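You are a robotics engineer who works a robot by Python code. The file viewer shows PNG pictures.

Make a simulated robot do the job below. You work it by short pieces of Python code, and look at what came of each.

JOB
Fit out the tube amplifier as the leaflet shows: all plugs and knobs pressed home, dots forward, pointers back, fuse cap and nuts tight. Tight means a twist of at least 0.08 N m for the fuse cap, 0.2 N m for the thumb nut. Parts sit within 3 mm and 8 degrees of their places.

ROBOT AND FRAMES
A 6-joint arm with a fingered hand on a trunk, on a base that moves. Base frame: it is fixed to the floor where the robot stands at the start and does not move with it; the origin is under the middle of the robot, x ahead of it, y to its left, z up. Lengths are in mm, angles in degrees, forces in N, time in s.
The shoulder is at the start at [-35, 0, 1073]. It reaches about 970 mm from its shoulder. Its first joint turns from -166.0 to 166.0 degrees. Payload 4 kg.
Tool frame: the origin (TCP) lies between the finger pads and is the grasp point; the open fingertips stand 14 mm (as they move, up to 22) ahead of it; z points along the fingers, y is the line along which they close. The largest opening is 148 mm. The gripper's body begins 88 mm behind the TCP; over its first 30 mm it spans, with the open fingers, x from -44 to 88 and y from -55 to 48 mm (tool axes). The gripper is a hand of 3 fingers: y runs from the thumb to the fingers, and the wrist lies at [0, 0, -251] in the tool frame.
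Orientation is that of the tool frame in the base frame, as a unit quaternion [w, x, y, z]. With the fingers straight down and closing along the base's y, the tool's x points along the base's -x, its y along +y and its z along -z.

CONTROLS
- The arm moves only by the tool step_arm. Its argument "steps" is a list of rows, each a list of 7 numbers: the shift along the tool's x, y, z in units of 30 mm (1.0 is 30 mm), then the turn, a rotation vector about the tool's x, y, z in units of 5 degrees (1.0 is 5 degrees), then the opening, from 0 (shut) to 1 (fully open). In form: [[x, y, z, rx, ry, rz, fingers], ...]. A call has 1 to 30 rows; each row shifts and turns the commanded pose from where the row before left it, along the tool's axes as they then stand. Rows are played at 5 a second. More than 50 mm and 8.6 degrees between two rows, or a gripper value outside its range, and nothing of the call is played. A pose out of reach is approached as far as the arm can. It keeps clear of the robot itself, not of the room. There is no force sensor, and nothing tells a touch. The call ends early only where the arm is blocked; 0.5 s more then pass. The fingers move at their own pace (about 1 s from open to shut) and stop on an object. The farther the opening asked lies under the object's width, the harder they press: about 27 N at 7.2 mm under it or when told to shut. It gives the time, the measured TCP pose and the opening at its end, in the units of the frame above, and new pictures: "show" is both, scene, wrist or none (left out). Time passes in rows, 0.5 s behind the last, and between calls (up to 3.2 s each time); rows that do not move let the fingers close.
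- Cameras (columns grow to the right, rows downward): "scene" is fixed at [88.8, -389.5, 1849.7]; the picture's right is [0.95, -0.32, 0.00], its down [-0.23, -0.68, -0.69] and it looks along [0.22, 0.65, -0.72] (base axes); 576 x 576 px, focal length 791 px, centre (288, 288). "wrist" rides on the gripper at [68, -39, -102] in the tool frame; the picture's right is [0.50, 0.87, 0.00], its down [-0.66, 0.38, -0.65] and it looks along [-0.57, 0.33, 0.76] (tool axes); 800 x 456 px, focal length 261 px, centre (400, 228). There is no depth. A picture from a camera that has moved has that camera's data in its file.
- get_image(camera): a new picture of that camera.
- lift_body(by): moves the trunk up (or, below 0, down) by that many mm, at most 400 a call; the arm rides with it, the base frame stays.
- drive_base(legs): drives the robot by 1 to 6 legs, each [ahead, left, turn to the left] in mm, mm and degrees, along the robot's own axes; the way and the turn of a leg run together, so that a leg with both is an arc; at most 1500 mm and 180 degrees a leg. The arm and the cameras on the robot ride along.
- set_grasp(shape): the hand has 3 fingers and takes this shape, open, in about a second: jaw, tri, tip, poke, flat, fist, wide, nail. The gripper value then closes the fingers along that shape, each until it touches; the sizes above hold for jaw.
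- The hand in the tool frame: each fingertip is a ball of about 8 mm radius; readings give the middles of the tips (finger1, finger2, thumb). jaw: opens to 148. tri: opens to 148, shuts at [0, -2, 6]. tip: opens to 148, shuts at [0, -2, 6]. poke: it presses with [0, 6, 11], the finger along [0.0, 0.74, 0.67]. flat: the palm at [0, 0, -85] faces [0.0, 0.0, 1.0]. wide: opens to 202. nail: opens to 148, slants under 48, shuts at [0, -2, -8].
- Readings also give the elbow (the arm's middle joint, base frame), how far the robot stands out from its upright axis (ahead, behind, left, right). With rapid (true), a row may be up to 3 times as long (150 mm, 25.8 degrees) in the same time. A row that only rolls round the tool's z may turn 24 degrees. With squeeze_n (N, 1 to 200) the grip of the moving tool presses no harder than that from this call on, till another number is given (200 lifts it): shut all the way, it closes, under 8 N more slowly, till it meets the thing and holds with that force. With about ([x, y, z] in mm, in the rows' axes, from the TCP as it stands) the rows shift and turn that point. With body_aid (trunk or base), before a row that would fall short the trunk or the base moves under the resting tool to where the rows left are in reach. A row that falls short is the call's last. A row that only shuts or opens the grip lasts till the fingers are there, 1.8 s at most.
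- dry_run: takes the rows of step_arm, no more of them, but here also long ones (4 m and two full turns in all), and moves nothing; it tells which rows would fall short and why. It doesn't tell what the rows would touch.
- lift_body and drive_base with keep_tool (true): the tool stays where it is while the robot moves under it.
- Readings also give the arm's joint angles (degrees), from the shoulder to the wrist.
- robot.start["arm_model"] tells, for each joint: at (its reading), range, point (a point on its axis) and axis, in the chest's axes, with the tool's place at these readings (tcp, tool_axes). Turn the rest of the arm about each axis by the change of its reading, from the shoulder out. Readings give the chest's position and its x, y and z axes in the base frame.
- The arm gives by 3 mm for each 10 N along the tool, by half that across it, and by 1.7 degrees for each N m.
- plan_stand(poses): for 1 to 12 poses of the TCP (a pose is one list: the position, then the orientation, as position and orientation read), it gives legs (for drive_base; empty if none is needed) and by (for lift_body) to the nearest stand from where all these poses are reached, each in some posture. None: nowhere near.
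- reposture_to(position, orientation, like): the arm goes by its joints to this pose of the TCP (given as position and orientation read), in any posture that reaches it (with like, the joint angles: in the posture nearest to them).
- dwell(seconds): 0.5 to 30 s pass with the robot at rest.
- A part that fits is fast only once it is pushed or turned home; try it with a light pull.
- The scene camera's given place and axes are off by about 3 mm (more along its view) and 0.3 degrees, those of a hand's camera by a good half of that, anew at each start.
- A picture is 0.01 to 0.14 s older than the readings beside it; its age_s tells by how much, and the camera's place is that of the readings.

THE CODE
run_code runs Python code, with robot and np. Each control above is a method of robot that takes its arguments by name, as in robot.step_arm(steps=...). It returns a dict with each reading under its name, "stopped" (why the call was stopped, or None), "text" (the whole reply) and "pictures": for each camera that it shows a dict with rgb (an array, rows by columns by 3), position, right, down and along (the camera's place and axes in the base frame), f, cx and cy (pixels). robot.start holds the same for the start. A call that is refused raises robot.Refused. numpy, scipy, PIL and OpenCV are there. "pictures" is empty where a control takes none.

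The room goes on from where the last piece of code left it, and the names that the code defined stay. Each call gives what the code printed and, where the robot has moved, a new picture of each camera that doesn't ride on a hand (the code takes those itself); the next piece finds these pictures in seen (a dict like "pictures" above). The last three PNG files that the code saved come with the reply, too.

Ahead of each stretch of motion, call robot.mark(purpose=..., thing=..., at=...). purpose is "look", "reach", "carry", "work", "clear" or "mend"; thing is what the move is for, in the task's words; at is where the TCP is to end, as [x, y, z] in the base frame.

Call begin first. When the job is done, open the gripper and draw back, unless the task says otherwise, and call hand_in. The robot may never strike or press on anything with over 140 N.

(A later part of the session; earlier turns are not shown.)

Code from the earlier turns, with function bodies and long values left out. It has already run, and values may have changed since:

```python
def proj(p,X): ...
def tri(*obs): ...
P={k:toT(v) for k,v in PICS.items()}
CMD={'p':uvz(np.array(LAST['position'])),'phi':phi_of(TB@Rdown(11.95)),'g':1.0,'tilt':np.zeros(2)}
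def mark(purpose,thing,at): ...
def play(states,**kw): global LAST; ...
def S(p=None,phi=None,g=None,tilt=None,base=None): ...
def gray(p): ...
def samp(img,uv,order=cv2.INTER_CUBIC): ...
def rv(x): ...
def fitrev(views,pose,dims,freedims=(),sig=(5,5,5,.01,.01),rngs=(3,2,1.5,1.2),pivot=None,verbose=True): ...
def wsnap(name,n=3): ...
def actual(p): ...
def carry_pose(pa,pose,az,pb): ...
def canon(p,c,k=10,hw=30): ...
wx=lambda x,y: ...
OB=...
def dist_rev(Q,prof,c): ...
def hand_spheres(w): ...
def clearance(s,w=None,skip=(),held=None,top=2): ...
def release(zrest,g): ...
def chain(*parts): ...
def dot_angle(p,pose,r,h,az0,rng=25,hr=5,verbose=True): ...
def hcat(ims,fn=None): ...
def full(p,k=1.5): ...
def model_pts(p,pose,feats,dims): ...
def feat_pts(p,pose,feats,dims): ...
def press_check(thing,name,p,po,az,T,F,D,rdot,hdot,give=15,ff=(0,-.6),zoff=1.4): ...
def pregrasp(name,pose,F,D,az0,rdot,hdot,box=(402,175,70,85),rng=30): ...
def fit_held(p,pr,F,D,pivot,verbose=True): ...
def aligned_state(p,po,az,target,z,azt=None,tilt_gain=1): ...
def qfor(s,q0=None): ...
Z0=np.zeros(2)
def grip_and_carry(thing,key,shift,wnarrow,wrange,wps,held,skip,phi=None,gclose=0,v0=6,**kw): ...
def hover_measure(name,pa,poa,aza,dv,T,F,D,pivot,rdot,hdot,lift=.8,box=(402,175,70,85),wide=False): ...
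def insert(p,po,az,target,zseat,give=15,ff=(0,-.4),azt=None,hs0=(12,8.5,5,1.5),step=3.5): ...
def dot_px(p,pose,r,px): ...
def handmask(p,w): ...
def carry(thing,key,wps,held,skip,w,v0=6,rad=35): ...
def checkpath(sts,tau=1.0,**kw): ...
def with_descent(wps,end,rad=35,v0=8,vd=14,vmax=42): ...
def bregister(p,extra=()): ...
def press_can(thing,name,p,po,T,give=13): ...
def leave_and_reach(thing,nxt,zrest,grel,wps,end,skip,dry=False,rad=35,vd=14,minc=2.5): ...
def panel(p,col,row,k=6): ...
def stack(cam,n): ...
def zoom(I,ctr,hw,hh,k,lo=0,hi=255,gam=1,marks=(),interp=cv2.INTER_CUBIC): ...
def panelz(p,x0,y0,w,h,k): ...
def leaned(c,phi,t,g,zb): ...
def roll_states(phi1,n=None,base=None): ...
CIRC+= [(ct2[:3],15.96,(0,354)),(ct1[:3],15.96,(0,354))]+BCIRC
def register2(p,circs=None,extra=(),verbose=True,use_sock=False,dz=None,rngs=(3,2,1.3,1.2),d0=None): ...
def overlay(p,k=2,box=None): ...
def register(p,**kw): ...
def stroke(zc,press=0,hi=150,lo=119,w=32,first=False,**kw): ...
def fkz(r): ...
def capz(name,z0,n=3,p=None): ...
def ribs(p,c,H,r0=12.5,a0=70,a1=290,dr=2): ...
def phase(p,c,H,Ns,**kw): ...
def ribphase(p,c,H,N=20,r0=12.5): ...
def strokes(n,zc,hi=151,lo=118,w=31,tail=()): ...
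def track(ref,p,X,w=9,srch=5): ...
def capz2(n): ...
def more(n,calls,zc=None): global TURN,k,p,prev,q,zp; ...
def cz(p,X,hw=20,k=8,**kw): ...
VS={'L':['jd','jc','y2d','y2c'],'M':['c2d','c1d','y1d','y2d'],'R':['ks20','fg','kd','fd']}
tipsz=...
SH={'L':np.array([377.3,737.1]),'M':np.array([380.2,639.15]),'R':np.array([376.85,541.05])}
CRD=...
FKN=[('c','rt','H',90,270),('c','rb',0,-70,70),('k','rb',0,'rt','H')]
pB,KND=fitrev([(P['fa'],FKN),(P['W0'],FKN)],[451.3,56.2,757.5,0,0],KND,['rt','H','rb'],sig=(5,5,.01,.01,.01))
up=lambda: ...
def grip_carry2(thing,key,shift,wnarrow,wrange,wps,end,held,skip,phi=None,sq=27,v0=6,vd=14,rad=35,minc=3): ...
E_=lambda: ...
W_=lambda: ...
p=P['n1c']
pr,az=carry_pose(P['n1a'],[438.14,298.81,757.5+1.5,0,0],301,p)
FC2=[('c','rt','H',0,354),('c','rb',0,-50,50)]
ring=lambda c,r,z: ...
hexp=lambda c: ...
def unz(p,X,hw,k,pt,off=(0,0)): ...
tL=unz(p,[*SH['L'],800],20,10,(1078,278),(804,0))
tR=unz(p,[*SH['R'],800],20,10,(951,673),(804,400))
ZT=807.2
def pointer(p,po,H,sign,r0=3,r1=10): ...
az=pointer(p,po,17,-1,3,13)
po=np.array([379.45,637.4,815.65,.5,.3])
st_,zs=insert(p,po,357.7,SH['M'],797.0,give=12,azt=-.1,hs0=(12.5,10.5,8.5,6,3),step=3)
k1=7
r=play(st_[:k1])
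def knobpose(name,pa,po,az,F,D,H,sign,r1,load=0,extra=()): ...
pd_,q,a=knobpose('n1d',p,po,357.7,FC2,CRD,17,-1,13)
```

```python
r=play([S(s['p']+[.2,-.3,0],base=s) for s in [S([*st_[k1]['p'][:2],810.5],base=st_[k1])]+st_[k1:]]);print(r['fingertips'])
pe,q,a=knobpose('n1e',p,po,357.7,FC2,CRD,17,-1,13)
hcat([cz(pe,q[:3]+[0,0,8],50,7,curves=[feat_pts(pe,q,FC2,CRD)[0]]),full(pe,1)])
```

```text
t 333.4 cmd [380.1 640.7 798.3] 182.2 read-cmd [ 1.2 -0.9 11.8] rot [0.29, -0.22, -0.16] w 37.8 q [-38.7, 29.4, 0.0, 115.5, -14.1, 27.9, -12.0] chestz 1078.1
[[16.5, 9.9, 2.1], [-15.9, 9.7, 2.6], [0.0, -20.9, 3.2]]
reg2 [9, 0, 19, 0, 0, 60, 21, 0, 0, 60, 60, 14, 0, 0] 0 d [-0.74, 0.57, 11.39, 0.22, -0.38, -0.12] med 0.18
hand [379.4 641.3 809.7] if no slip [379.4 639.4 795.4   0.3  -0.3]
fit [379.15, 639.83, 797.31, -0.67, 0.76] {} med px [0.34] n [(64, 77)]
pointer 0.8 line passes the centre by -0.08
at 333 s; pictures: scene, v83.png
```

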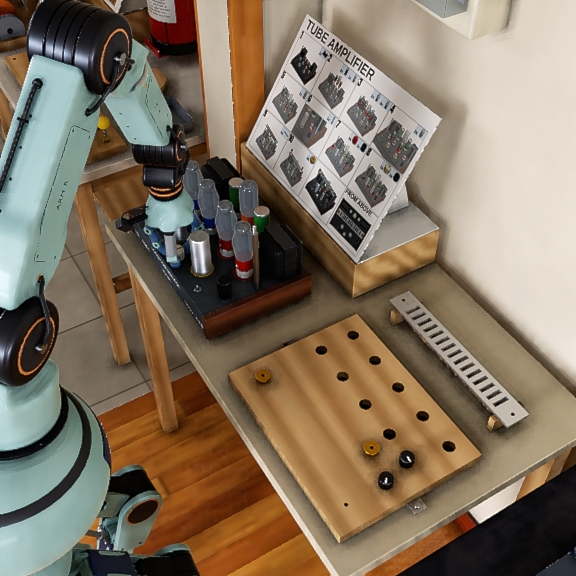

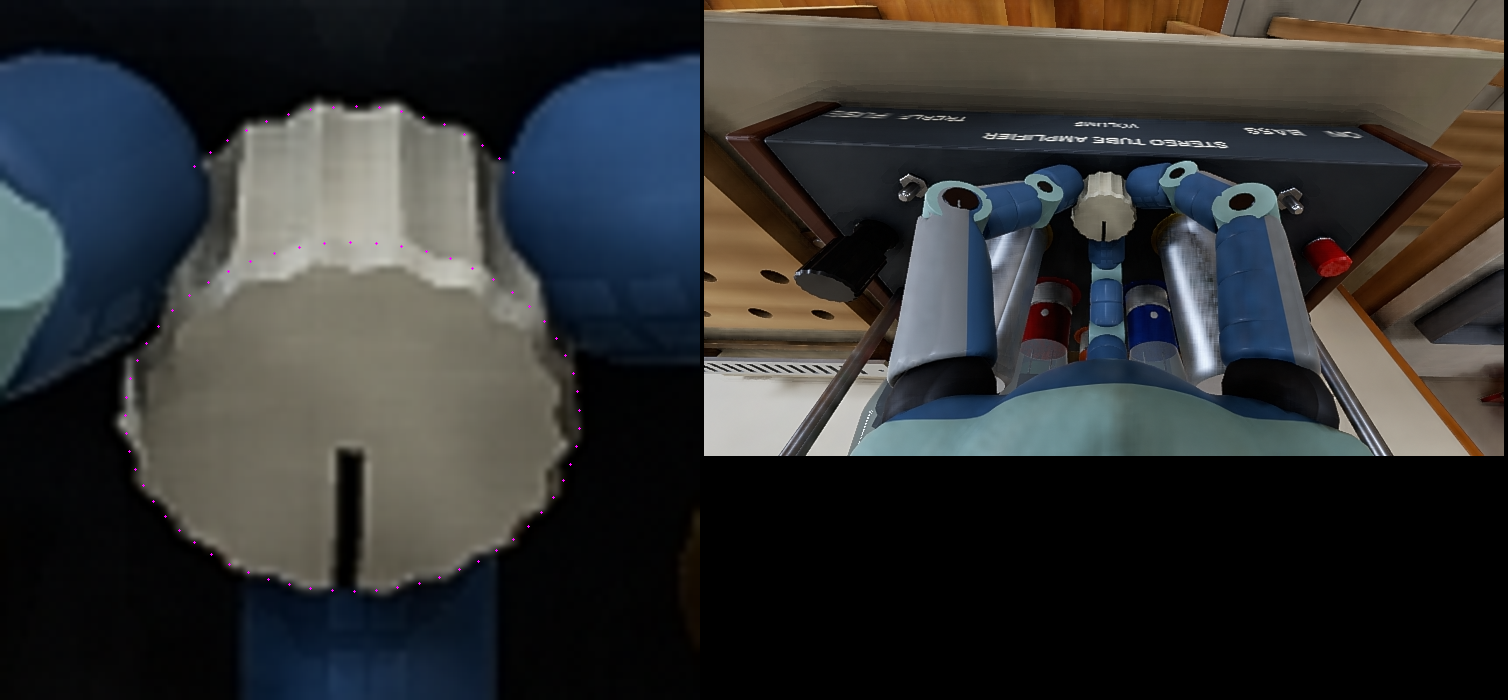

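```python
pe=P['n1e'];pd_=P['n1d']
ims=[]
for pp in (pd_,pe):
    ims.append(np.vstack([cz(pp,[*SH[k_],800],20,10,curves=[hexp(SH[k_]),ring(SH[k_],2,ZT)]) for k_ in 'LR']))
hcat(ims)
```

```text
at 333 s; pictures: v84.png
```

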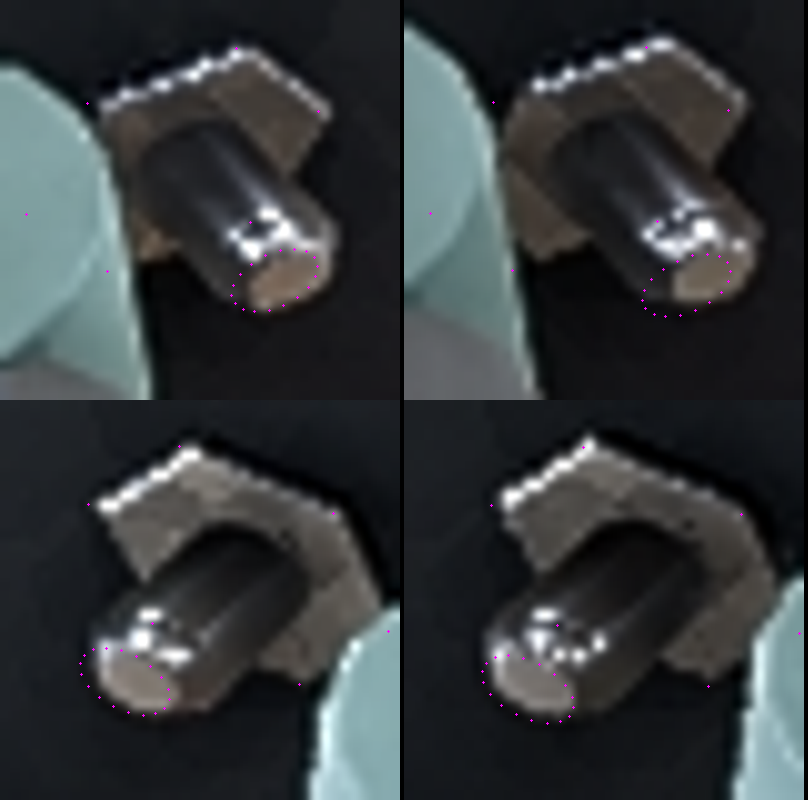

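```python
def hv(k_,a): return np.r_[SH[k_]+7.2*np.array([np.cos(np.radians(a)),np.sin(np.radians(a))]),796.6]
E={}
for pp,ox,pts in [(pd_,0,{'Lt':(286,279),'L180':(247,48),'L120':(333,112),'Rt':(135,681),'R180':(193,446),'R240':(95,505)}),(pe,404,{'Lt':(710,278),'L180':(668,37),'L120':(749,99),'Rt':(531,681),'R180':(590,438),'R240':(499,497)})]:
    ex=[]
    for kk,pt in pts.items():
        k_=kk[0];X=np.r_[SH[k_],ZT] if kk[1]=='t' else hv(k_,float(kk[1:]))
        ex.append((X,unz(pp,[*SH[k_],800],20,10,pt,(ox,0 if k_=='L' else 400))))
    E[ox]=ex
for pp,ox in [(pd_,0),(pe,404)]:
    ex=E[ox];register(pp,extra=ex,d0=pp['d'].copy(),circs=CIRC[:5]);print(np.round([proj(pp,X)-q for X,q in ex],2).tolist(),actual(pp)[0])
    q,_=fitrev([(pp,FC2)],[*SH['M'],798,0,0],CRD,sig=(1,1,3,2,2),rngs=(4,2.5,1.5,1.2))
    q,_=fitrev([(pp,FC2)],[*SH['M'],798,0,0],CRD,sig=(.05,1,3,.3,.3),rngs=(4,2.5,1.5,1.2))
```

```text
reg2 [8, 3, 19, 0, 0] 6 d [0.21, -0.21, 0.32, 0.23, 0.11, -0.07] med 0.38
[[0.19, -0.04], [0.18, 0.14], [-0.38, -0.07], [-0.08, -0.02], [-0.39, 0.12], [0.31, 0.03]] [380.1 641.2 813.6]
fit [379.75, 639.18, 799.45, 0.4, 0.7] {} med px [0.29] n [(70, 77)]
fit [380.2, 639.12, 799.04, 0.05, 0.08] {} med px [0.29] n [(69, 77)]
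reg2 [4, 4, 19, 0, 0] 6 d [0.1, -0.34, 11.18, 0.36, 0.28, -0.07] med 0.19
[[0.03, -0.41], [-0.01, 0.18], [-0.0, 0.23], [0.15, -0.13], [-0.02, 0.11], [-0.23, 0.12]] [380.2 640.4 809.5]
fit [379.81, 638.99, 797.18, -0.38, 1.31] {} med px [0.39] n [(65, 77)]
fit [380.2, 639.05, 796.9, -0.02, 0.13] {} med px [0.42] n [(65, 77)]
at 333 s; pictures: none, as the robot has not moved
```

```python
OB['creamM']=('cream',*SH['M'],796.9);OB.pop('shM',None)
# nutR place from the last views
for ph in (75,83,90): print('kA',ph,clearance(S([502.4,69.8,772],ph,0,Z0),w=37,skip=['board','kA']))
for ph in (45,51,58): print('kB',ph,clearance(S([452.7,55.8,772],ph,0,Z0),w=37,skip=['board','kB']),clearance(S([452.7,55.8,772],ph,0,Z0),w=37,skip=['board','kB','kA']))
a0=np.array([501.0,70.4])
W_=lambda:[S([*CMD['p'][:2],850],181,tilt=Z0),S([376,640,912],180,tilt=Z0),S([388,470,907],160,tilt=Z0),S([*a0,840],83,37/148,Z0),S([*a0,800],83,37/148,Z0)]
E_=lambda:S([*a0,770.8],83,37/148,Z0)
keep={k:np.copy(v) for k,v in CMD.items()};CMD.update(S([380.1,640.7,809.5],g=42/148));t_=with_descent(W_(),E_(),rad=30);c=checkpath(t_,skip=['board','deck']);CMD.update(keep)
print([np.round(s['p']).tolist() for s in t_])
```

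```text
kA 75 [(-2.4, 'nutR'), (24.3, 'kB')]
kA 83 [(-1.0, 'nutR'), (20.3, 'kB')]
kA 90 [(1.7, 'nutR'), (15.8, 'kB')]
kB 45 [(5.5, 'kA'), (7.2, 'nutR')] [(7.2, 'nutR'), (203.4, 'nutL')]
kB 51 [(1.5, 'kA'), (11.1, 'nutR')] [(11.1, 'nutR'), (204.0, 'nutL')]
kB 58 [(-2.7, 'kA'), (15.8, 'nutR')] [(15.8, 'nutR'), (205.5, 'nutL')]
rows 22 clear [('nutR', (-2.5, [501.0, 70.0, 771.0])), ('creamM', (3.8, [380.0, 641.0, 813.0])), ('kA', (5.5, [501.0, 70.0, 780.0]))]
[[380.0, 641.0, 824.0], [380.0, 641.0, 852.0], [377.0, 639.0, 892.0], [378.0, 607.0, 911.0], [381.0, 566.0, 910.0], [384.0, 525.0, 909.0], [387.0, 484.0, 907.0], [395.0, 444.0, 903.0], [406.0, 405.0, 896.0], [418.0, 366.0, 889.0], [429.0, 326.0, 883.0], [440.0, 287.0, 876.0], [451.0, 248.0, 870.0], [462.0, 209.0, 863.0], [473.0, 170.0, 857.0], [484.0, 130.0, 850.0], [495.0, 91.0, 843.0], [501.0, 70.0, 821.0], [501.0, 70.0, 800.0], [501.0, 70.0, 789.0], [501.0, 70.0, 777.0], [501.0, 70.0, 771.0]]
at 333 s; pictures: none, as the robot has not moved
```

```python
p=P['n1a']
NTD={'r':13.3,'H':12}
o=[]
for n,pp in P.items():
    if pp['rgb'].shape[1]!=800: continue
    for k_,c in (('L',[389.7,325.8,765]),('R',[465.1,112.7,765])):
        X=np.array(c,float);d=(X-pp['position'])@pp['along'];q=proj(pp,X)
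        if d>0 and 10<q[0]<790 and 10<q[1]<380: o.append((k_,round(float(d)),n,'d' in pp,np.round(q).astype(int).tolist()))
print([x for x in sorted(o) if x[0]=='L'][:8]);print([x for x in sorted(o) if x[0]=='R'][:10])
hcat([cz(P[n],[389.7,325.8,765],h,k_) for n,h,k_ in [('n1a',50,5),('ka',40,6),('ja',40,6)]])
hcat([cz(P[n],[465.1,112.7,765],h,k_) for n,h,k_ in [('n1a',24,8),('fa',36,6),('y1a',36,6),('c2a',30,6)]])
```

```text
[('L', 104, 'n1a', True, [335, 102]), ('L', 125, 'g1a', False, [616, 31]), ('L', 125, 'g1b', False, [616, 31]), ('L', 139, 'ka', True, [573, 191]), ('L', 139, 'kb', True, [573, 191]), ('L', 172, 'y1a', False, [608, 198]), ('L', 180, 'ja', True, [454, 281]), ('L', 188, 'r1d', True, [12, 18])]
[('R', 112, 'ka', True, [99, 109]), ('R', 112, 'kb', True, [99, 109]), ('R', 154, 'fa', True, [568, 229]), ('R', 154, 'fb', False, [569, 235]), ('R', 166, 'g2a', False, [330, 149]), ('R', 211, 'g2h', True, [343, 118]), ('R', 217, 'r2a', False, [270, 179]), ('R', 226, 'c2a', True, [386, 225]), ('R', 239, 'c1a', True, [341, 241]), ('R', 249, 'n1a', True, [325, 351])]
at 333 s; pictures: v85.png, v86.png
```

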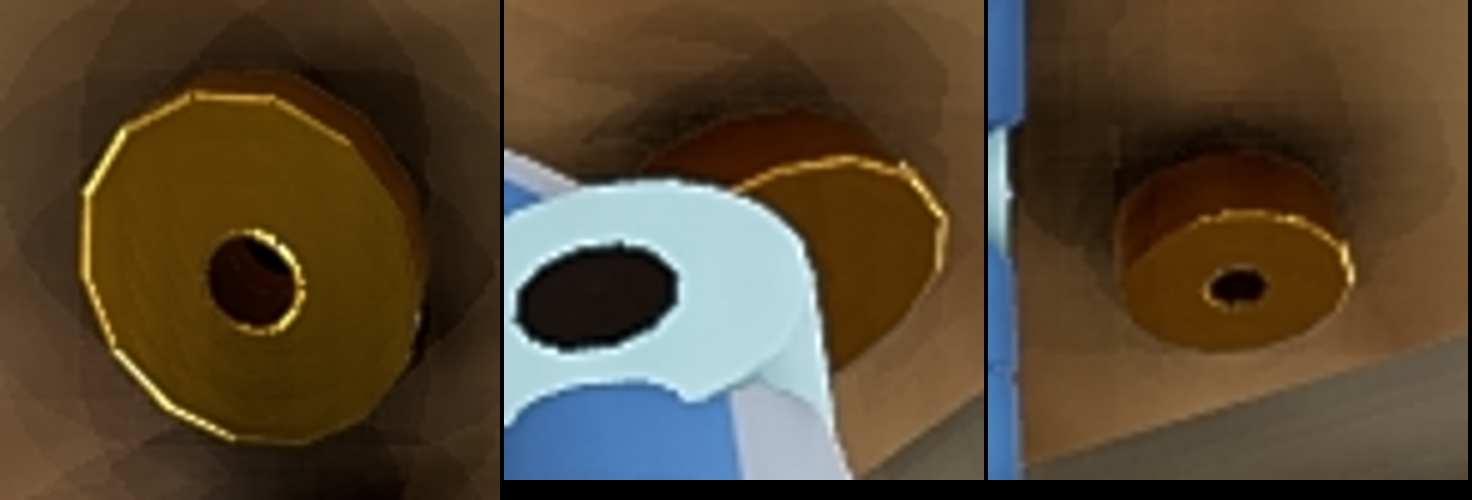

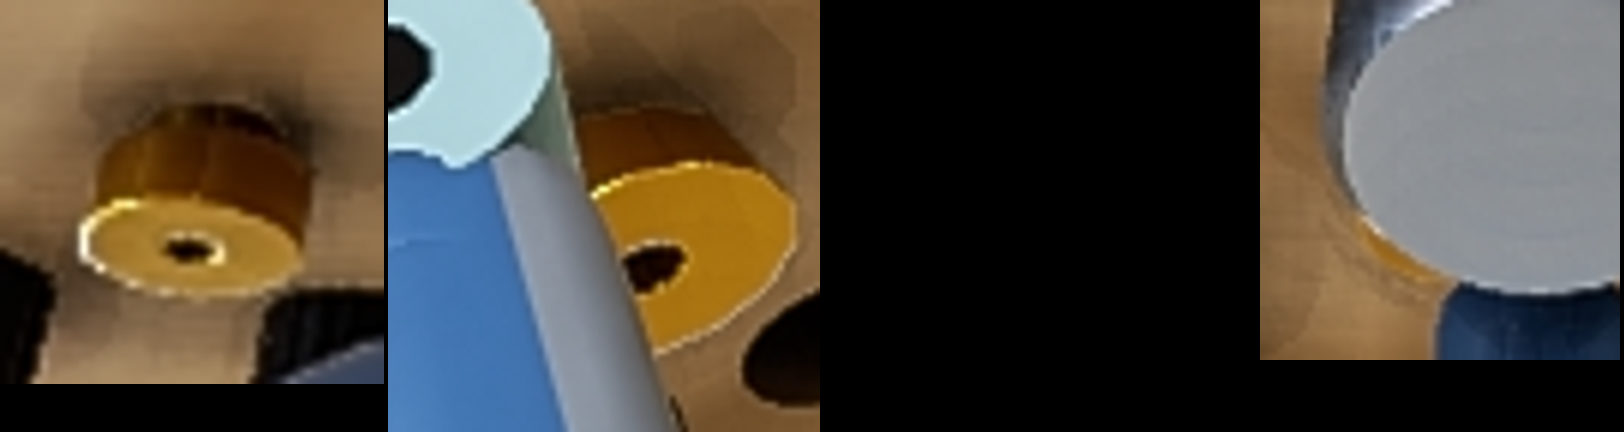

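```python
FNT=[('c','r','H',0,354),('c','rh','H',0,354)];NTD={'r':13.2,'H':14.5,'rh':3.3}
pL,NTD=fitrev([(P['n1a'],FNT),(P['ja'],FNT)],[389.7,325.8,757.5,0,0],NTD,['r','H','rh'],sig=(5,5,.01,.01,.01))
pR,_=fitrev([(P['n1a'],FNT[:1]),(P['ka'],FNT),(P['g2h'],FNT)],[465.1,112.7,757.5,0,0],NTD,sig=(5,5,.01,.01,.01))
OB['nutL']=('nut',*pL[:3]);OB['nutR']=('nut',*pR[:3])
for ph in (94,98,102): print('kA',ph,clearance(S([502.4,69.8,772],ph,0,Z0),w=37,skip=['board','kA']),clearance(S([*SH['L'],810],ph+97,0,Z0),w=36,skip=['deck','shL']))
PH=98
W_=lambda:[S([*CMD['p'][:2],850],181,tilt=Z0),S([376,640,912],180,tilt=Z0),S([388,470,907],165,tilt=Z0),S([*a0,840],PH,37/148,Z0),S([*a0,800],PH,37/148,Z0)]
E_=lambda:S([*a0,770.8],PH,37/148,Z0)
rel=release(809.3,42/148)
keep={k:np.copy(v) for k,v in CMD.items()};CMD.update(rel[-1]);go=with_descent(W_(),E_(),rad=30);c=checkpath(go,skip=['board','deck']);CMD.update(keep)
if c>2.5:
    mark('clear','cream knob',rel[-1]['p']);play(rel)
    mark('reach','black knob',go[-1]['p']);r=play(go);print(r['fingertips'])
    p=wsnap('n2a');bregister(p);print(actual(p)[0])
    pA,_=fitrev([(p,FKN)],[502.4,69.8,757.5,0,0],KND,['H','rt','rb'],sig=(5,5,.01,.01,.01));azA=pointer(p,pA,17,1,3,10)
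    hcat([full(p,1.5)]);hcat([cz(p,pA[:3]+[0,0,10],50,7,curves=[feat_pts(p,pA,FKN,KND)[0]],gam=.6)])
```

```text
fit [390.81, 325.66, 757.5, 0.0, 0.0] {'r': 12.83, 'H': 13.46, 'rh': 3.28} med px [0.18, 0.33] n [(118, 120), (101, 120)]
fit [465.92, 113.26, 757.5, -0.0, -0.0] {} med px [0.44, 0.34, 0.4] n [(59, 60), (79, 120), (80, 120)]
kA 94 [(4.2, 'nutR'), (13.1, 'kB')] [(12.5, 'jewel'), (14.9, 'b1')]
kA 98 [(6.6, 'nutR'), (10.4, 'kB')] [(9.7, 'jewel'), (13.8, 'can1')]
kA 102 [(7.6, 'kB'), (9.2, 'nutR')] [(6.9, 'jewel'), (10.7, 'can1')]
rows 22 clear [('creamM', (3.8, [380.0, 641.0, 813.0])), ('kA', (5.2, [501.0, 71.0, 783.0])), ('nutR', (5.7, [501.0, 70.0, 771.0]))]
t 334.7 cmd [380.1 640.7 809.3] 182.2 read-cmd [ 1.2 -0.2  1. ] rot [0.22, -0.07, -0.05] w 41.7 q [-38.7, 29.1, 0.0, 115.7, -14.0, 28.1, -12.1] chestz 1077.9
t 339.4 cmd [501.   70.4 770.8] 98.0 read-cmd [ 3.  -2.6  2.7] rot [-0.05, 0.1, 0.03] w 39.0 q [31.2, 43.7, 0.0, 89.8, 8.0, 38.5, -15.8] chestz 1078.0
[[22.6, 13.7, 6.2], [-23.5, 12.9, 6.1], [0.1, -26.5, 6.1]]
reg2 [0, 0, 0, 38, 0, 0, 0, 27, 0] 0 d [2.29, -0.14, 2.49, -0.01, -0.21, -0.26] med 0.23
[503.3  70.3 773.3]
fit [502.44, 70.75, 757.5, -0.0, 0.0] {'H': 16.6, 'rt': 11.0, 'rb': 11.86} med px [0.35] n [(67, 75)]
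pointer 259.9 line passes the centre by -0.17
at 339 s; pictures: scene, v87.png, v88.png
```

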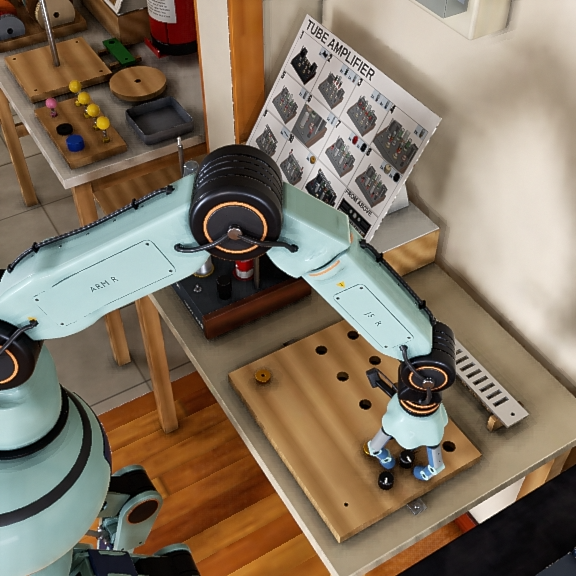

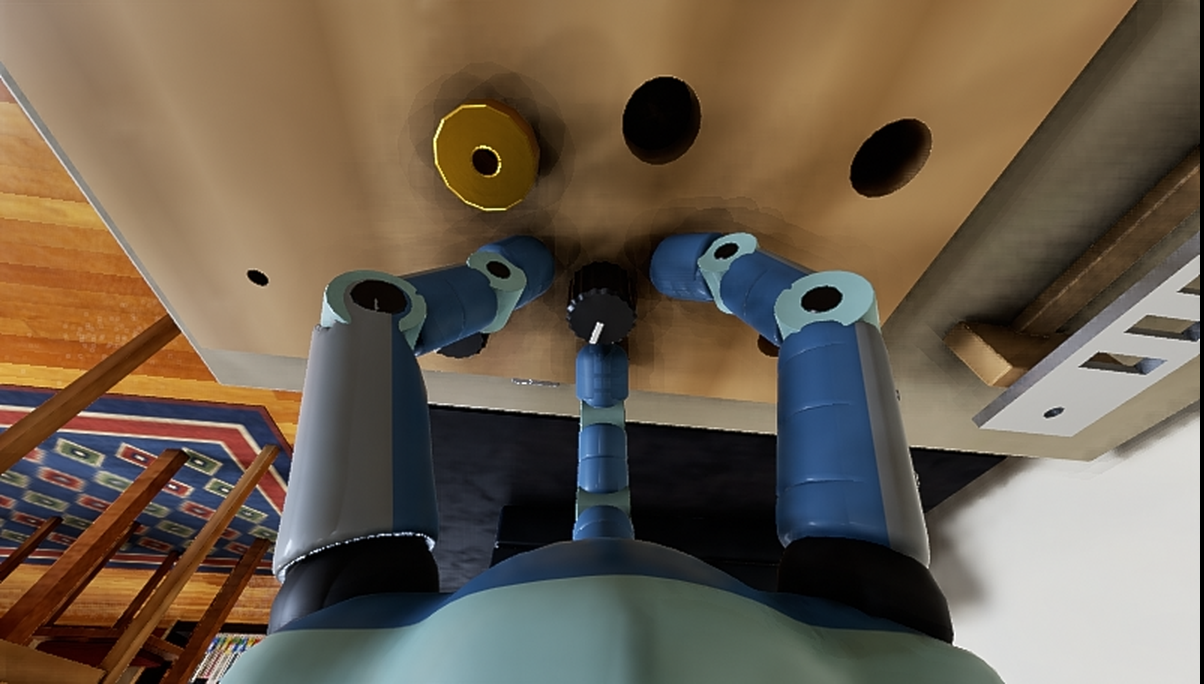

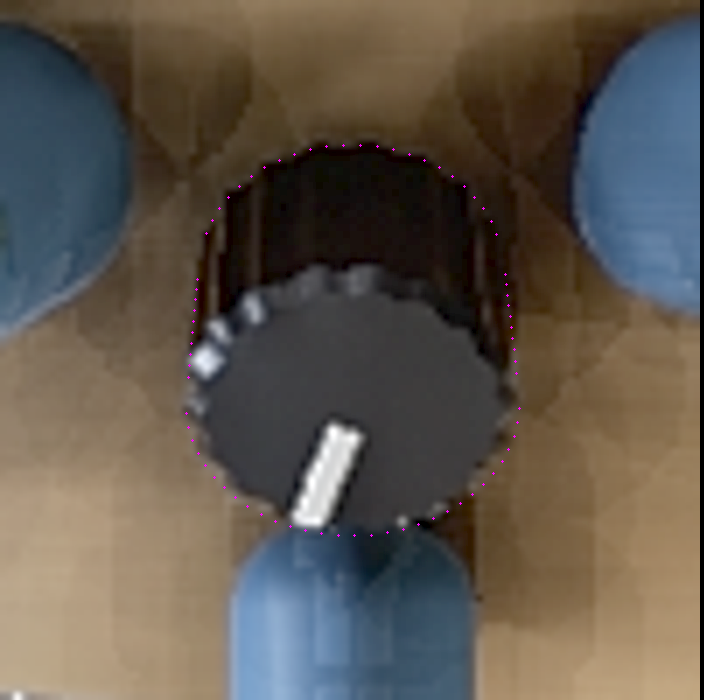

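```python
KND.update(H=16.6,rt=11.0,rb=11.86)
l0=SH['L']+[-.5,.4]
W_=lambda:[S([*CMD['p'][:2],815],95,0),S([384,470,906],172,0),S([374,736,911],195,0),S([*l0,858],195,0)]
E_=lambda:S([*l0,829],195,0)
keep={k:np.copy(v) for k,v in CMD.items()};CMD.update(S(g=0,phi=95));t_=with_descent(W_(),E_(),v0=6,rad=30);c=checkpath(t_,w=24,held=(16,12),skip=['board','kA','shL']);CMD.update(keep)
if c>4:
    st_=grip_carry2('black knob','kA',[-.85,.45,-1.0],29,(18,33),W_,E_,(16,12),['shL'],phi=95,rad=30)
    if st_:
        p=wsnap('n2c',5);register(p);print(actual(p)[0])
        hcat([full(p,1.5)])
```

```text
rows 24 clear [('nutR', (5.9, [501.0, 70.0, 771.0])), ('can1', (11.9, [376.0, 712.0, 899.0])), ('kB', (12.2, [501.0, 70.0, 771.0]))]
t 340.3 cmd [500.1  70.9 769.8] 95.0 read-cmd [ 1.9 -1.4  1.9] rot [0.0, 0.0, 0.18] w 30.3 q [31.2, 43.8, 0.0, 90.1, 7.9, 38.1, -12.9] chestz 1077.9
[[13.2, 8.2, 2.4], [-13.1, 7.9, 2.2], [-0.1, -17.9, 3.1]]
rows 24 clear [('nutR', (4.1, [500.0, 71.0, 770.0])), ('can1', (11.4, [376.0, 712.0, 899.0])), ('kB', (12.2, [500.0, 71.0, 770.0]))]
t 345.5 cmd [376.8 737.5 829. ] 195.0 read-cmd [ 1.3 -0.5 -0.4] rot [-0.03, -0.11, 0.26] w 30.3 q [-47.5, 33.9, 0.0, 102.3, -11.9, 37.7, -19.3] chestz 1077.9
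[[13.2, 8.2, 2.4], [-13.1, 8.6, 3.4], [-0.1, -17.9, 3.1]]
reg2 [0, 21, 0, 11, 0, 0, 0, 0, 0, 0, 0, 0, 0, 0] 0 d [-0.23, 0.29, 1.94, 0.18, -0.15, -0.12] med 0.19
[376.6 737.8 830.9]
at 345 s; pictures: scene, v89.png
```

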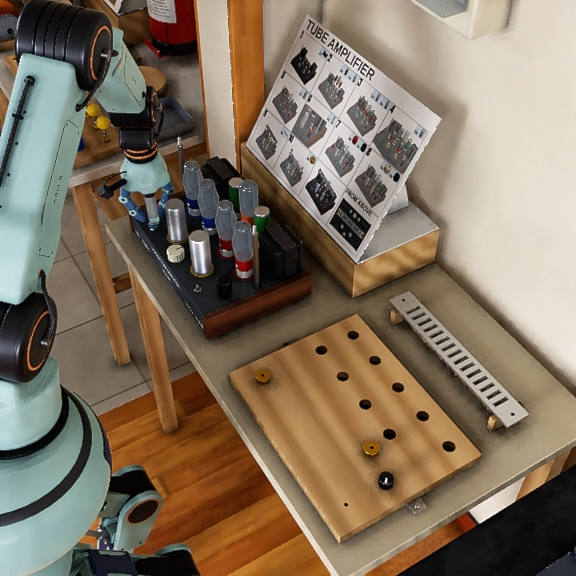

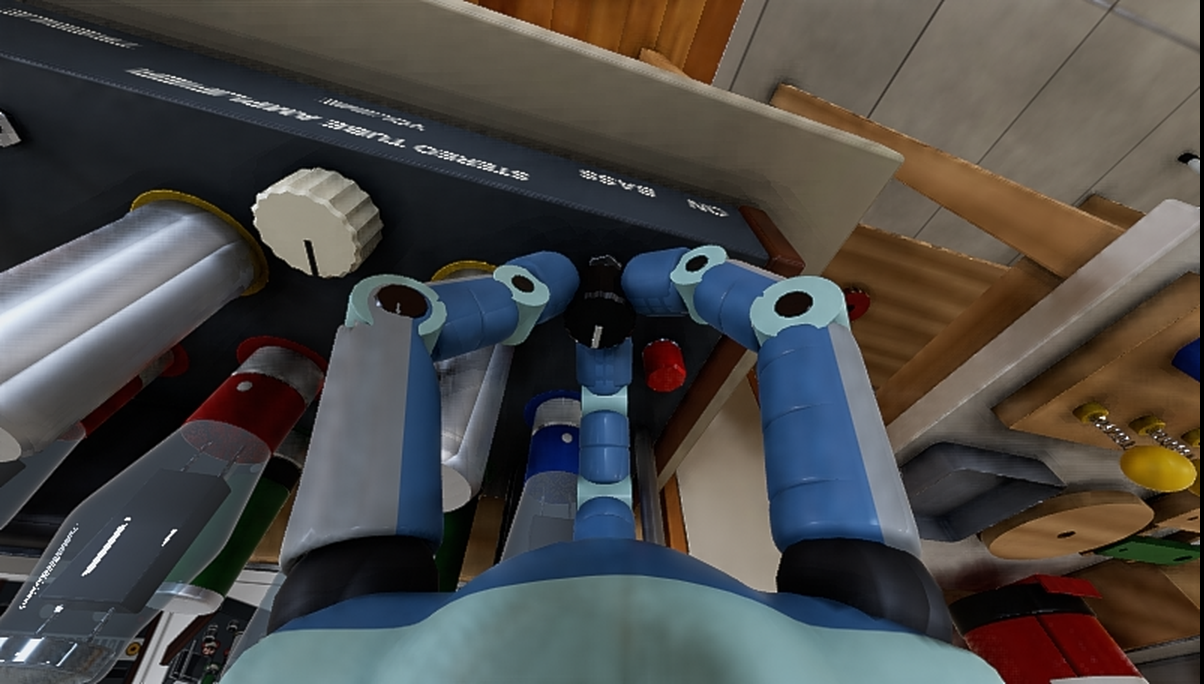

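```python
p=P['n2c']
pr,az=carry_pose(P['n2a'],[502.44,70.75,757.5,0,0],260,p);print(pr,az)
hexq=lambda k_:np.array([hv(k_,a) for a in range(0,360,60)])
im1=cz(p,[*SH['L'],822],45,10,gam=.45);im2=cz(p,[*SH['L'],822],45,5,curves=[hexq('L')],gam=.45)
im3=cz(p,[*SH['M'],805],56,4,curves=[feat_pts(p,[*SH['M'],796.9,0,0],FC2,CRD)[0]])
hcat([im1,np.vstack([im2[:,:448],im3])])
```

```text
[376.2 736.9 815.2  -0.   -0.2] 357.1323674111454
at 345 s; pictures: v90.png
```

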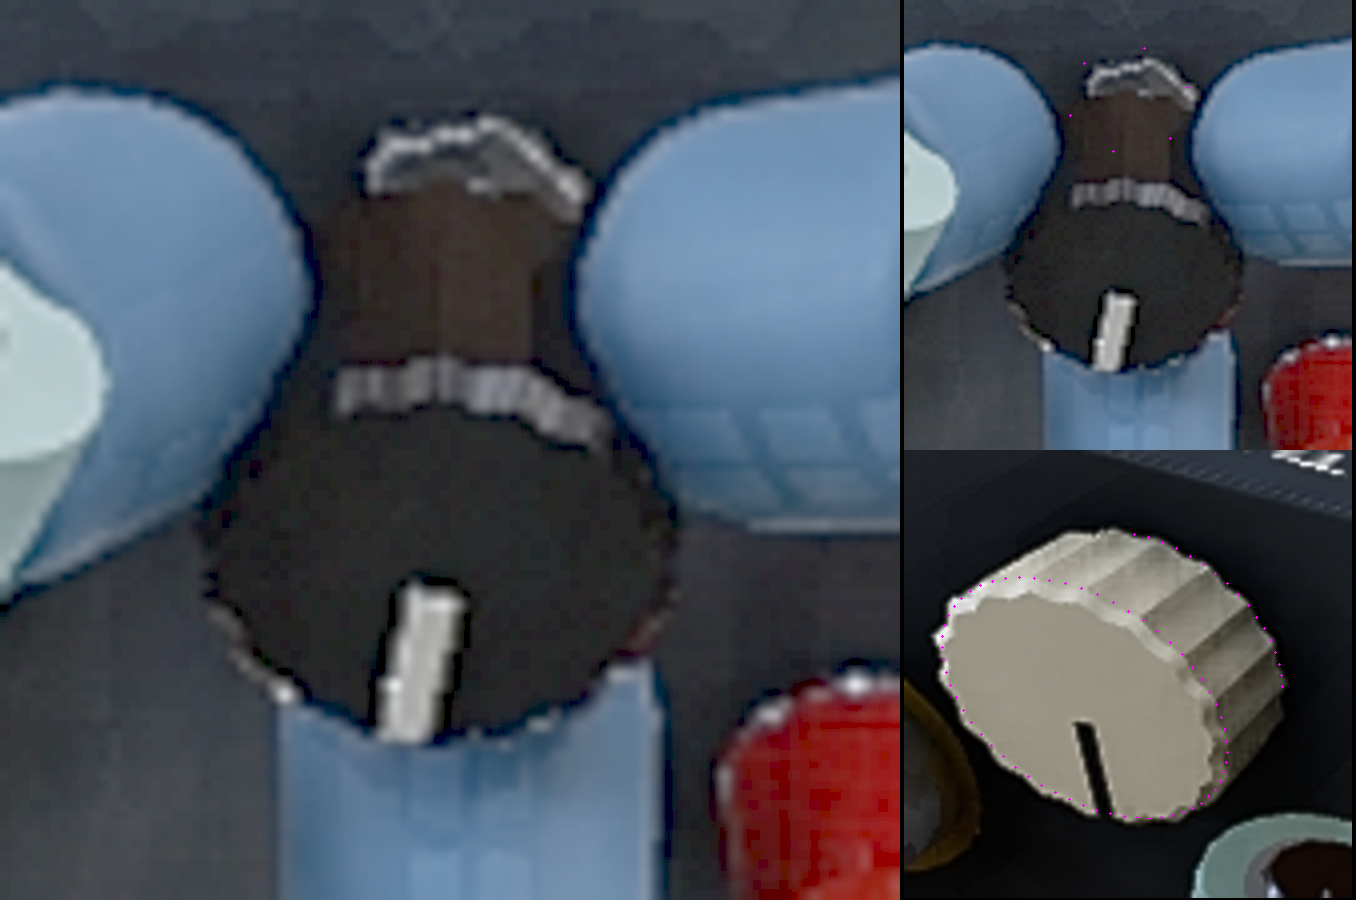

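```python
exL=[(hv('L',a),unz(p,[*SH['L'],822],45,10,pt)) for a,pt in [(180,(490,114)),(240,(372,143)),(120,(592,186))]]
C2=CIRC[:2]+[(np.r_[SH['M'],813.9],15.63,(90,270)),(np.r_[SH['M'],796.9],15.48,(-50,50))]+CIRC[2:5]
register(p,extra=exL,circs=C2,d0=np.array([.7,-.3,.8,0,0,0]));print(np.round([proj(p,X)-q for X,q in exL],2).tolist(),actual(p)[0])
def bright(p,gam=.45):
    b={k:v for k,v in p.items() if not k.startswith('_') and k not in('rgbf','gray')};b['rgb']=(255*(p['rgb']/255.)**gam).astype(np.uint8)
    if 'avg' in p: b['avg']=(255*(np.clip(p['avg'],0,255)/255.)**gam).astype(np.float32)
    return b
print([k for k in p.keys()])
```

```text
reg2 [0, 21, 24, 17, 0, 2, 0] 3 d [0.24, -0.32, -0.16, -0.16, -0.06, 0.01] med 0.31
[[0.66, -0.24], [0.37, -0.25], [-0.98, 0.44]] [377.  737.2 828.8]
['position', 'right', 'down', 'along', 'f', 'cx', 'cy', 'age_s', 'rgb', 'tcp', 'R', 'tips', 'cmd', 'read', 'cam', 'raw', 'mask', '_f', 'd', 'used']
at 345 s; pictures: none, as the robot has not moved
```

```python
pa=P['n2a']
def ptr_ends(p,po,H,sign=1):
    """the pointer's line on the top plane: inner end, outer end, azimuth"""
    Rt=rv([po[3],po[4],0]);c=np.array(po[:3])+Rt@[0,0,H];az=pointer(p,po,H,sign,3,9.5);a=np.radians(az);e1=Rt@[np.cos(a),np.sin(a),0];e2=Rt@[-np.sin(a),np.cos(a),0]
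    r=np.arange(-4,15,.05);s=np.arange(-3,3.01,.05);I=sign*samp(gray(p),proj(p,c+r[:,None,None]*e1+s[None,:,None]*e2))
    lat=I[(r>3)&(r<9)].mean(0);w=np.clip(lat-(lat.min()+lat.max())/2,0,None);s0=(w*s).sum()/w.sum()
    pf=I[:,np.abs(s-s0)<.4].mean(1);hi=np.median(pf[(r>3)&(r<9)]);lo=np.median(pf[r<-1.5]);m=np.where(pf>(hi+lo)/2)[0];i0=m[0];i1=i0
    while i1+1<len(r) and pf[i1+1]>lo+.62*(hi-lo) or i1<i0+20: i1+=1
    return az,round(r[i0],2),round(r[i1],2),round(s0,2)
pA=np.array([502.44,70.75,757.5,0,0]);print(ptr_ends(pa,pA,17))
FK2=[('c','rt','H',100,260),('c','rb',0,-22,28),('c','rt','H',-20,40)]
qa,Dq=fitrev([(pa,[('c','rt','H',100,260),('c','rb',0,-60,60),('k','rb',0,'rt','H')])],pA,KND,['rt','rb','H'],sig=(5,5,.01,.01,.01))
pr,az=carry_pose(pa,pA+[0,0,1.5,0,0],260,p);print(pr)
po,_=fitrev([(p,FK2[:2])],pr,KND,sig=(3,3,1.,2,2),rngs=(4,2.5,1.5,1.2));print(ptr_ends(p,po,17))
hcat([cz(p,[*SH['L'],822],45,8,gam=.45,curves=[feat_pts(p,po,FKN+[('c','rt','H',0,354)],KND)[0],hexq('L')]),cz(pa,pA[:3]+[0,0,8],45,8,gam=.45,curves=[feat_pts(pa,pA,FKN+[('c','rt','H',0,354)],KND)[0]])])
```

```text
pointer 259.8 line passes the centre by -0.17
(np.float64(259.8461581228361), np.float64(1.45), np.float64(10.8), np.float64(-0.18))
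fit [502.71, 70.06, 757.5, -0.0, -0.0] {'rt': 10.98, 'rb': 12.45, 'H': 15.87} med px [0.3] n [(65, 68)]
[376.7 736.2 814.6  -0.4  -0.1]
fit [376.71, 735.74, 815.12, -0.03, -0.16] {} med px [0.41] n [(34, 36)]
pointer 4.2 line passes the centre by -0.23
(np.float64(4.161800719722805), np.float64(1.25), np.float64(10.75), np.float64(-0.25))
at 345 s; pictures: v91.png
```

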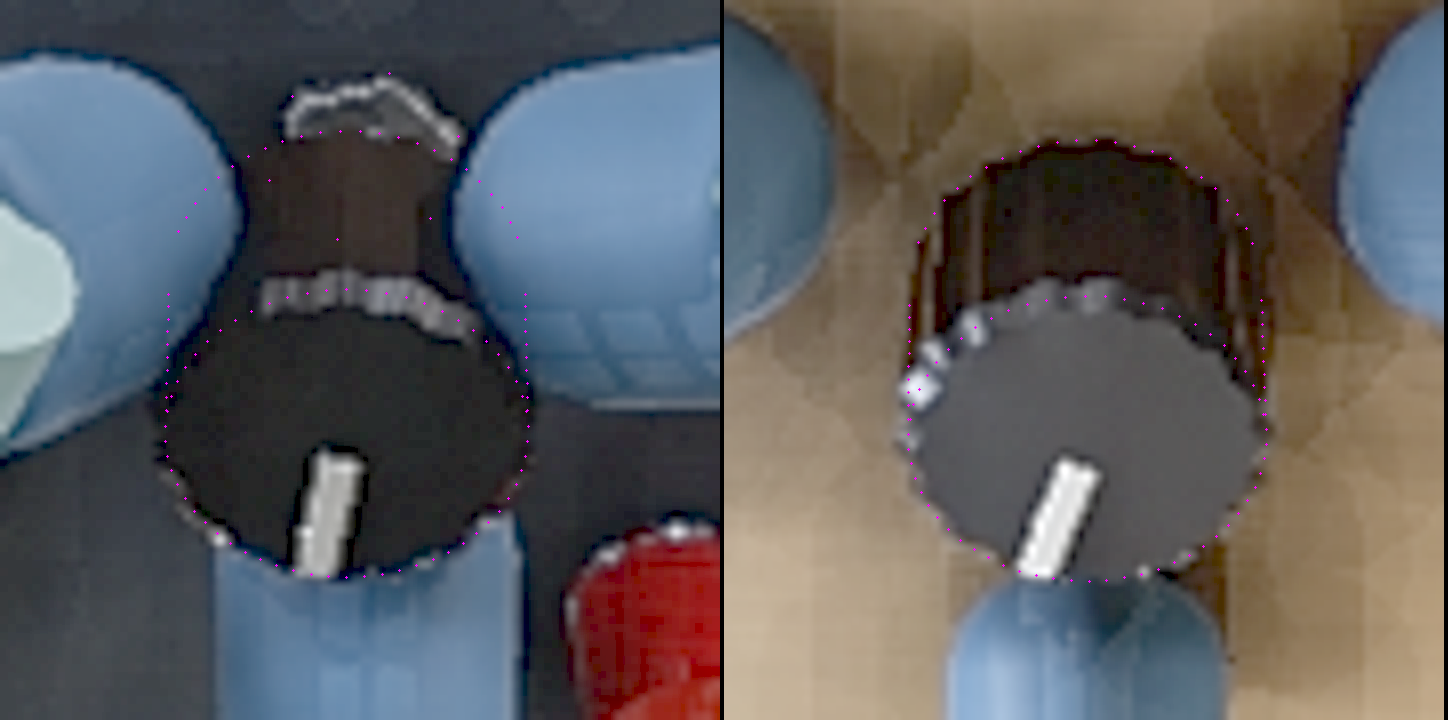

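```python
po=np.array([376.8,735.6,815.1,0,-.1]);poA=po.copy()
st_,zs=insert(p,po,4.2,SH['L'],797.0,give=12,azt=-.1,hs0=(12.5,10.5,8.5,6,3),step=3)
print([np.round(s['p'],1).tolist() for s in st_])
k1=[i for i,s in enumerate(st_) if s['p'][2]>zs+2][-1]+1
mark('work','black knob',st_[-1]['p']);r=play(st_[:k1]);print(r['fingertips'],fkz(r)-CMD['p'][2])
pd_=wsnap('n2d',5);register(pd_,circs=C2,d0=np.array([.3,-.3,fkz(pd_['read'])-pd_['cmd']['p'][2],0,0,0]));print(actual(pd_)[0])
pr,az2=carry_pose(p,po,4.2,pd_);print(pr)
q,_=fitrev([(pd_,FK2[:1])],pr,KND,sig=(.5,1,3,1,1),rngs=(4,2.5,1.5,1.2));print(ptr_ends(pd_,q,17))
hcat([cz(pd_,q[:3]+[0,0,8],45,8,gam=.45,curves=[feat_pts(pd_,q,FKN+[('c','rt','H',0,354)],KND)[0]]),cz(pd_,[*SH['M'],805],60,6,curves=[feat_pts(pd_,[*SH['M'],796.9,0,0],FC2,CRD)[0]])])
```

```text
corr [0.67, 1.49] -4.3 [0.01, 0.1] seat cmd z 810.9
[[377.5, 739.0, 827.5], [377.5, 739.0, 825.5], [377.5, 739.0, 823.4], [377.5, 739.0, 821.4], [377.5, 739.0, 819.4], [377.5, 739.0, 816.9], [377.5, 739.0, 813.9], [377.5, 738.9, 808.4], [377.5, 738.8, 805.4], [377.5, 738.7, 802.4], [377.5, 738.6, 798.9]]
t 347.1 cmd [377.5 739.  813.9] 190.7 read-cmd [ 1.6 -1.2  0.9] rot [-0.04, -0.21, 0.31] w 30.3 q [-47.4, 35.7, 0.0, 102.0, -12.3, 36.2, -14.6] chestz 1077.9
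[[13.8, 7.0, 2.1], [-13.1, 8.6, 3.4], [-0.1, -17.9, 3.1]] 1.3836782536253622
reg2 [1, 18, 26, 16, 0, 0, 0] 0 d [0.51, -0.4, -0.16, -0.08, -0.08, 0.09] med 0.42
[378.  738.6 813.7]
[377.6 737.1 800.    0.1  -0. ]
fit [377.52, 736.77, 800.0, 0.23, 0.07] {} med px [0.41] n [(25, 27)]
pointer 0.5 line passes the centre by 0.21
(np.float64(0.4544006531981495), np.float64(1.2), np.float64(10.7), np.float64(0.19))
at 347 s; pictures: scene, v92.png
```

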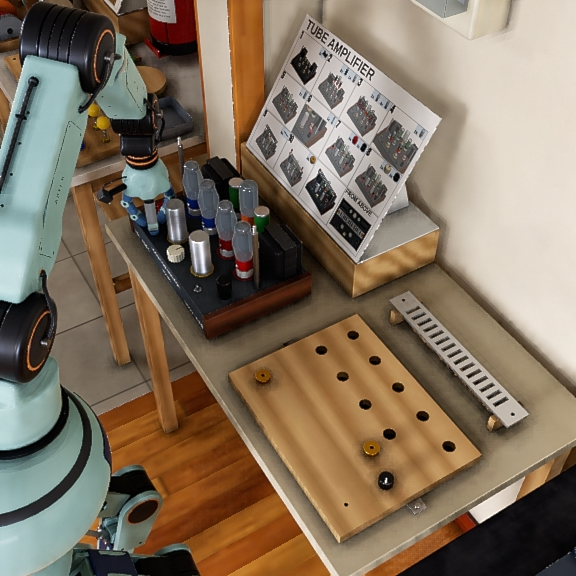

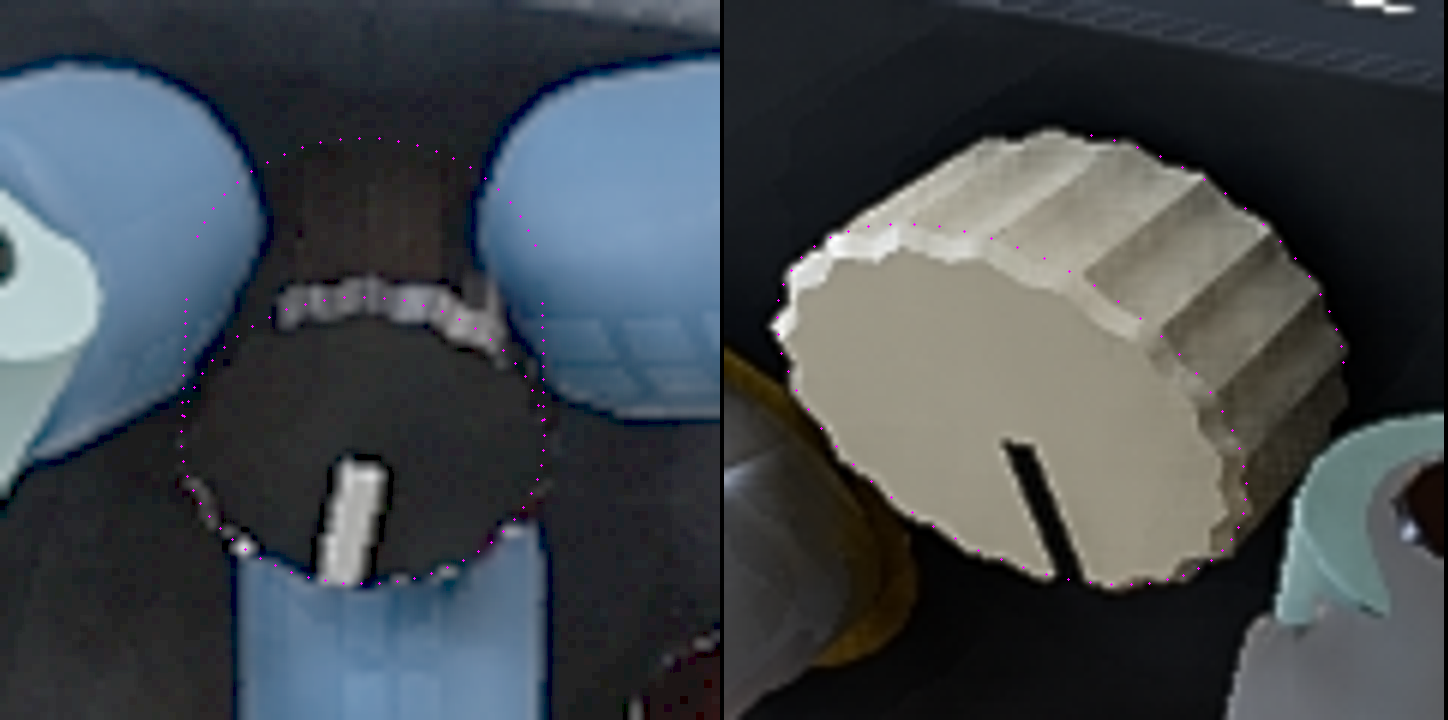

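```python
r=play([S([*st_[k1]['p'][:2],zs],base=st_[k1])]+st_[k1:]);print(r['fingertips'],fkz(r)-CMD['p'][2])
pe=wsnap('n2e',5);register(pe,circs=C2,d0=np.array([.3,-.3,fkz(pe['read'])-pe['cmd']['p'][2]-1,0,0,0]));print(actual(pe)[0])
pr,az2=carry_pose(p,po,4.2,pe);print(pr)
q,_=fitrev([(pe,FK2[:1])],[*SH['L'],797.2,0,0],KND,sig=(.2,1,3,.5,.5),rngs=(4,2.5,1.5,1.2));print(ptr_ends(pe,q,17))
hcat([cz(pe,q[:3]+[0,0,8],45,8,gam=.45,curves=[feat_pts(pe,q,FKN+[('c','rt','H',0,354)],KND)[0]]),cz(pe,[*SH['M'],805],60,6,curves=[feat_pts(pe,[*SH['M'],796.9,0,0],FC2,CRD)[0]])])
```

```text
t 348.3 cmd [377.5 738.6 798.9] 190.7 read-cmd [ 1.4 -0.4 10.5] rot [0.26, -0.41, 0.08] w 30.4 q [-47.3, 36.4, 0.0, 101.9, -12.5, 35.5, -14.5] chestz 1077.3
[[13.8, 7.8, 1.2], [-13.2, 8.2, 2.0], [-0.1, -17.0, 2.4]] 11.334586094735641
reg2 [2, 15, 27, 17, 0, 0, 0] 0 d [0.92, -0.68, 9.52, -0.27, -0.24, 0.16] med 0.27
[378.4 737.9 808.4]
[378.1 736.4 794.7  -0.1  -0.2]
fit [377.29, 736.61, 797.19, 0.07, 0.03] {} med px [0.3] n [(25, 27)]
pointer 1.3 line passes the centre by 0.07
(np.float64(1.2510001925955976), np.float64(1.05), np.float64(10.55), np.float64(0.05))
at 348 s; pictures: scene, v93.png
```

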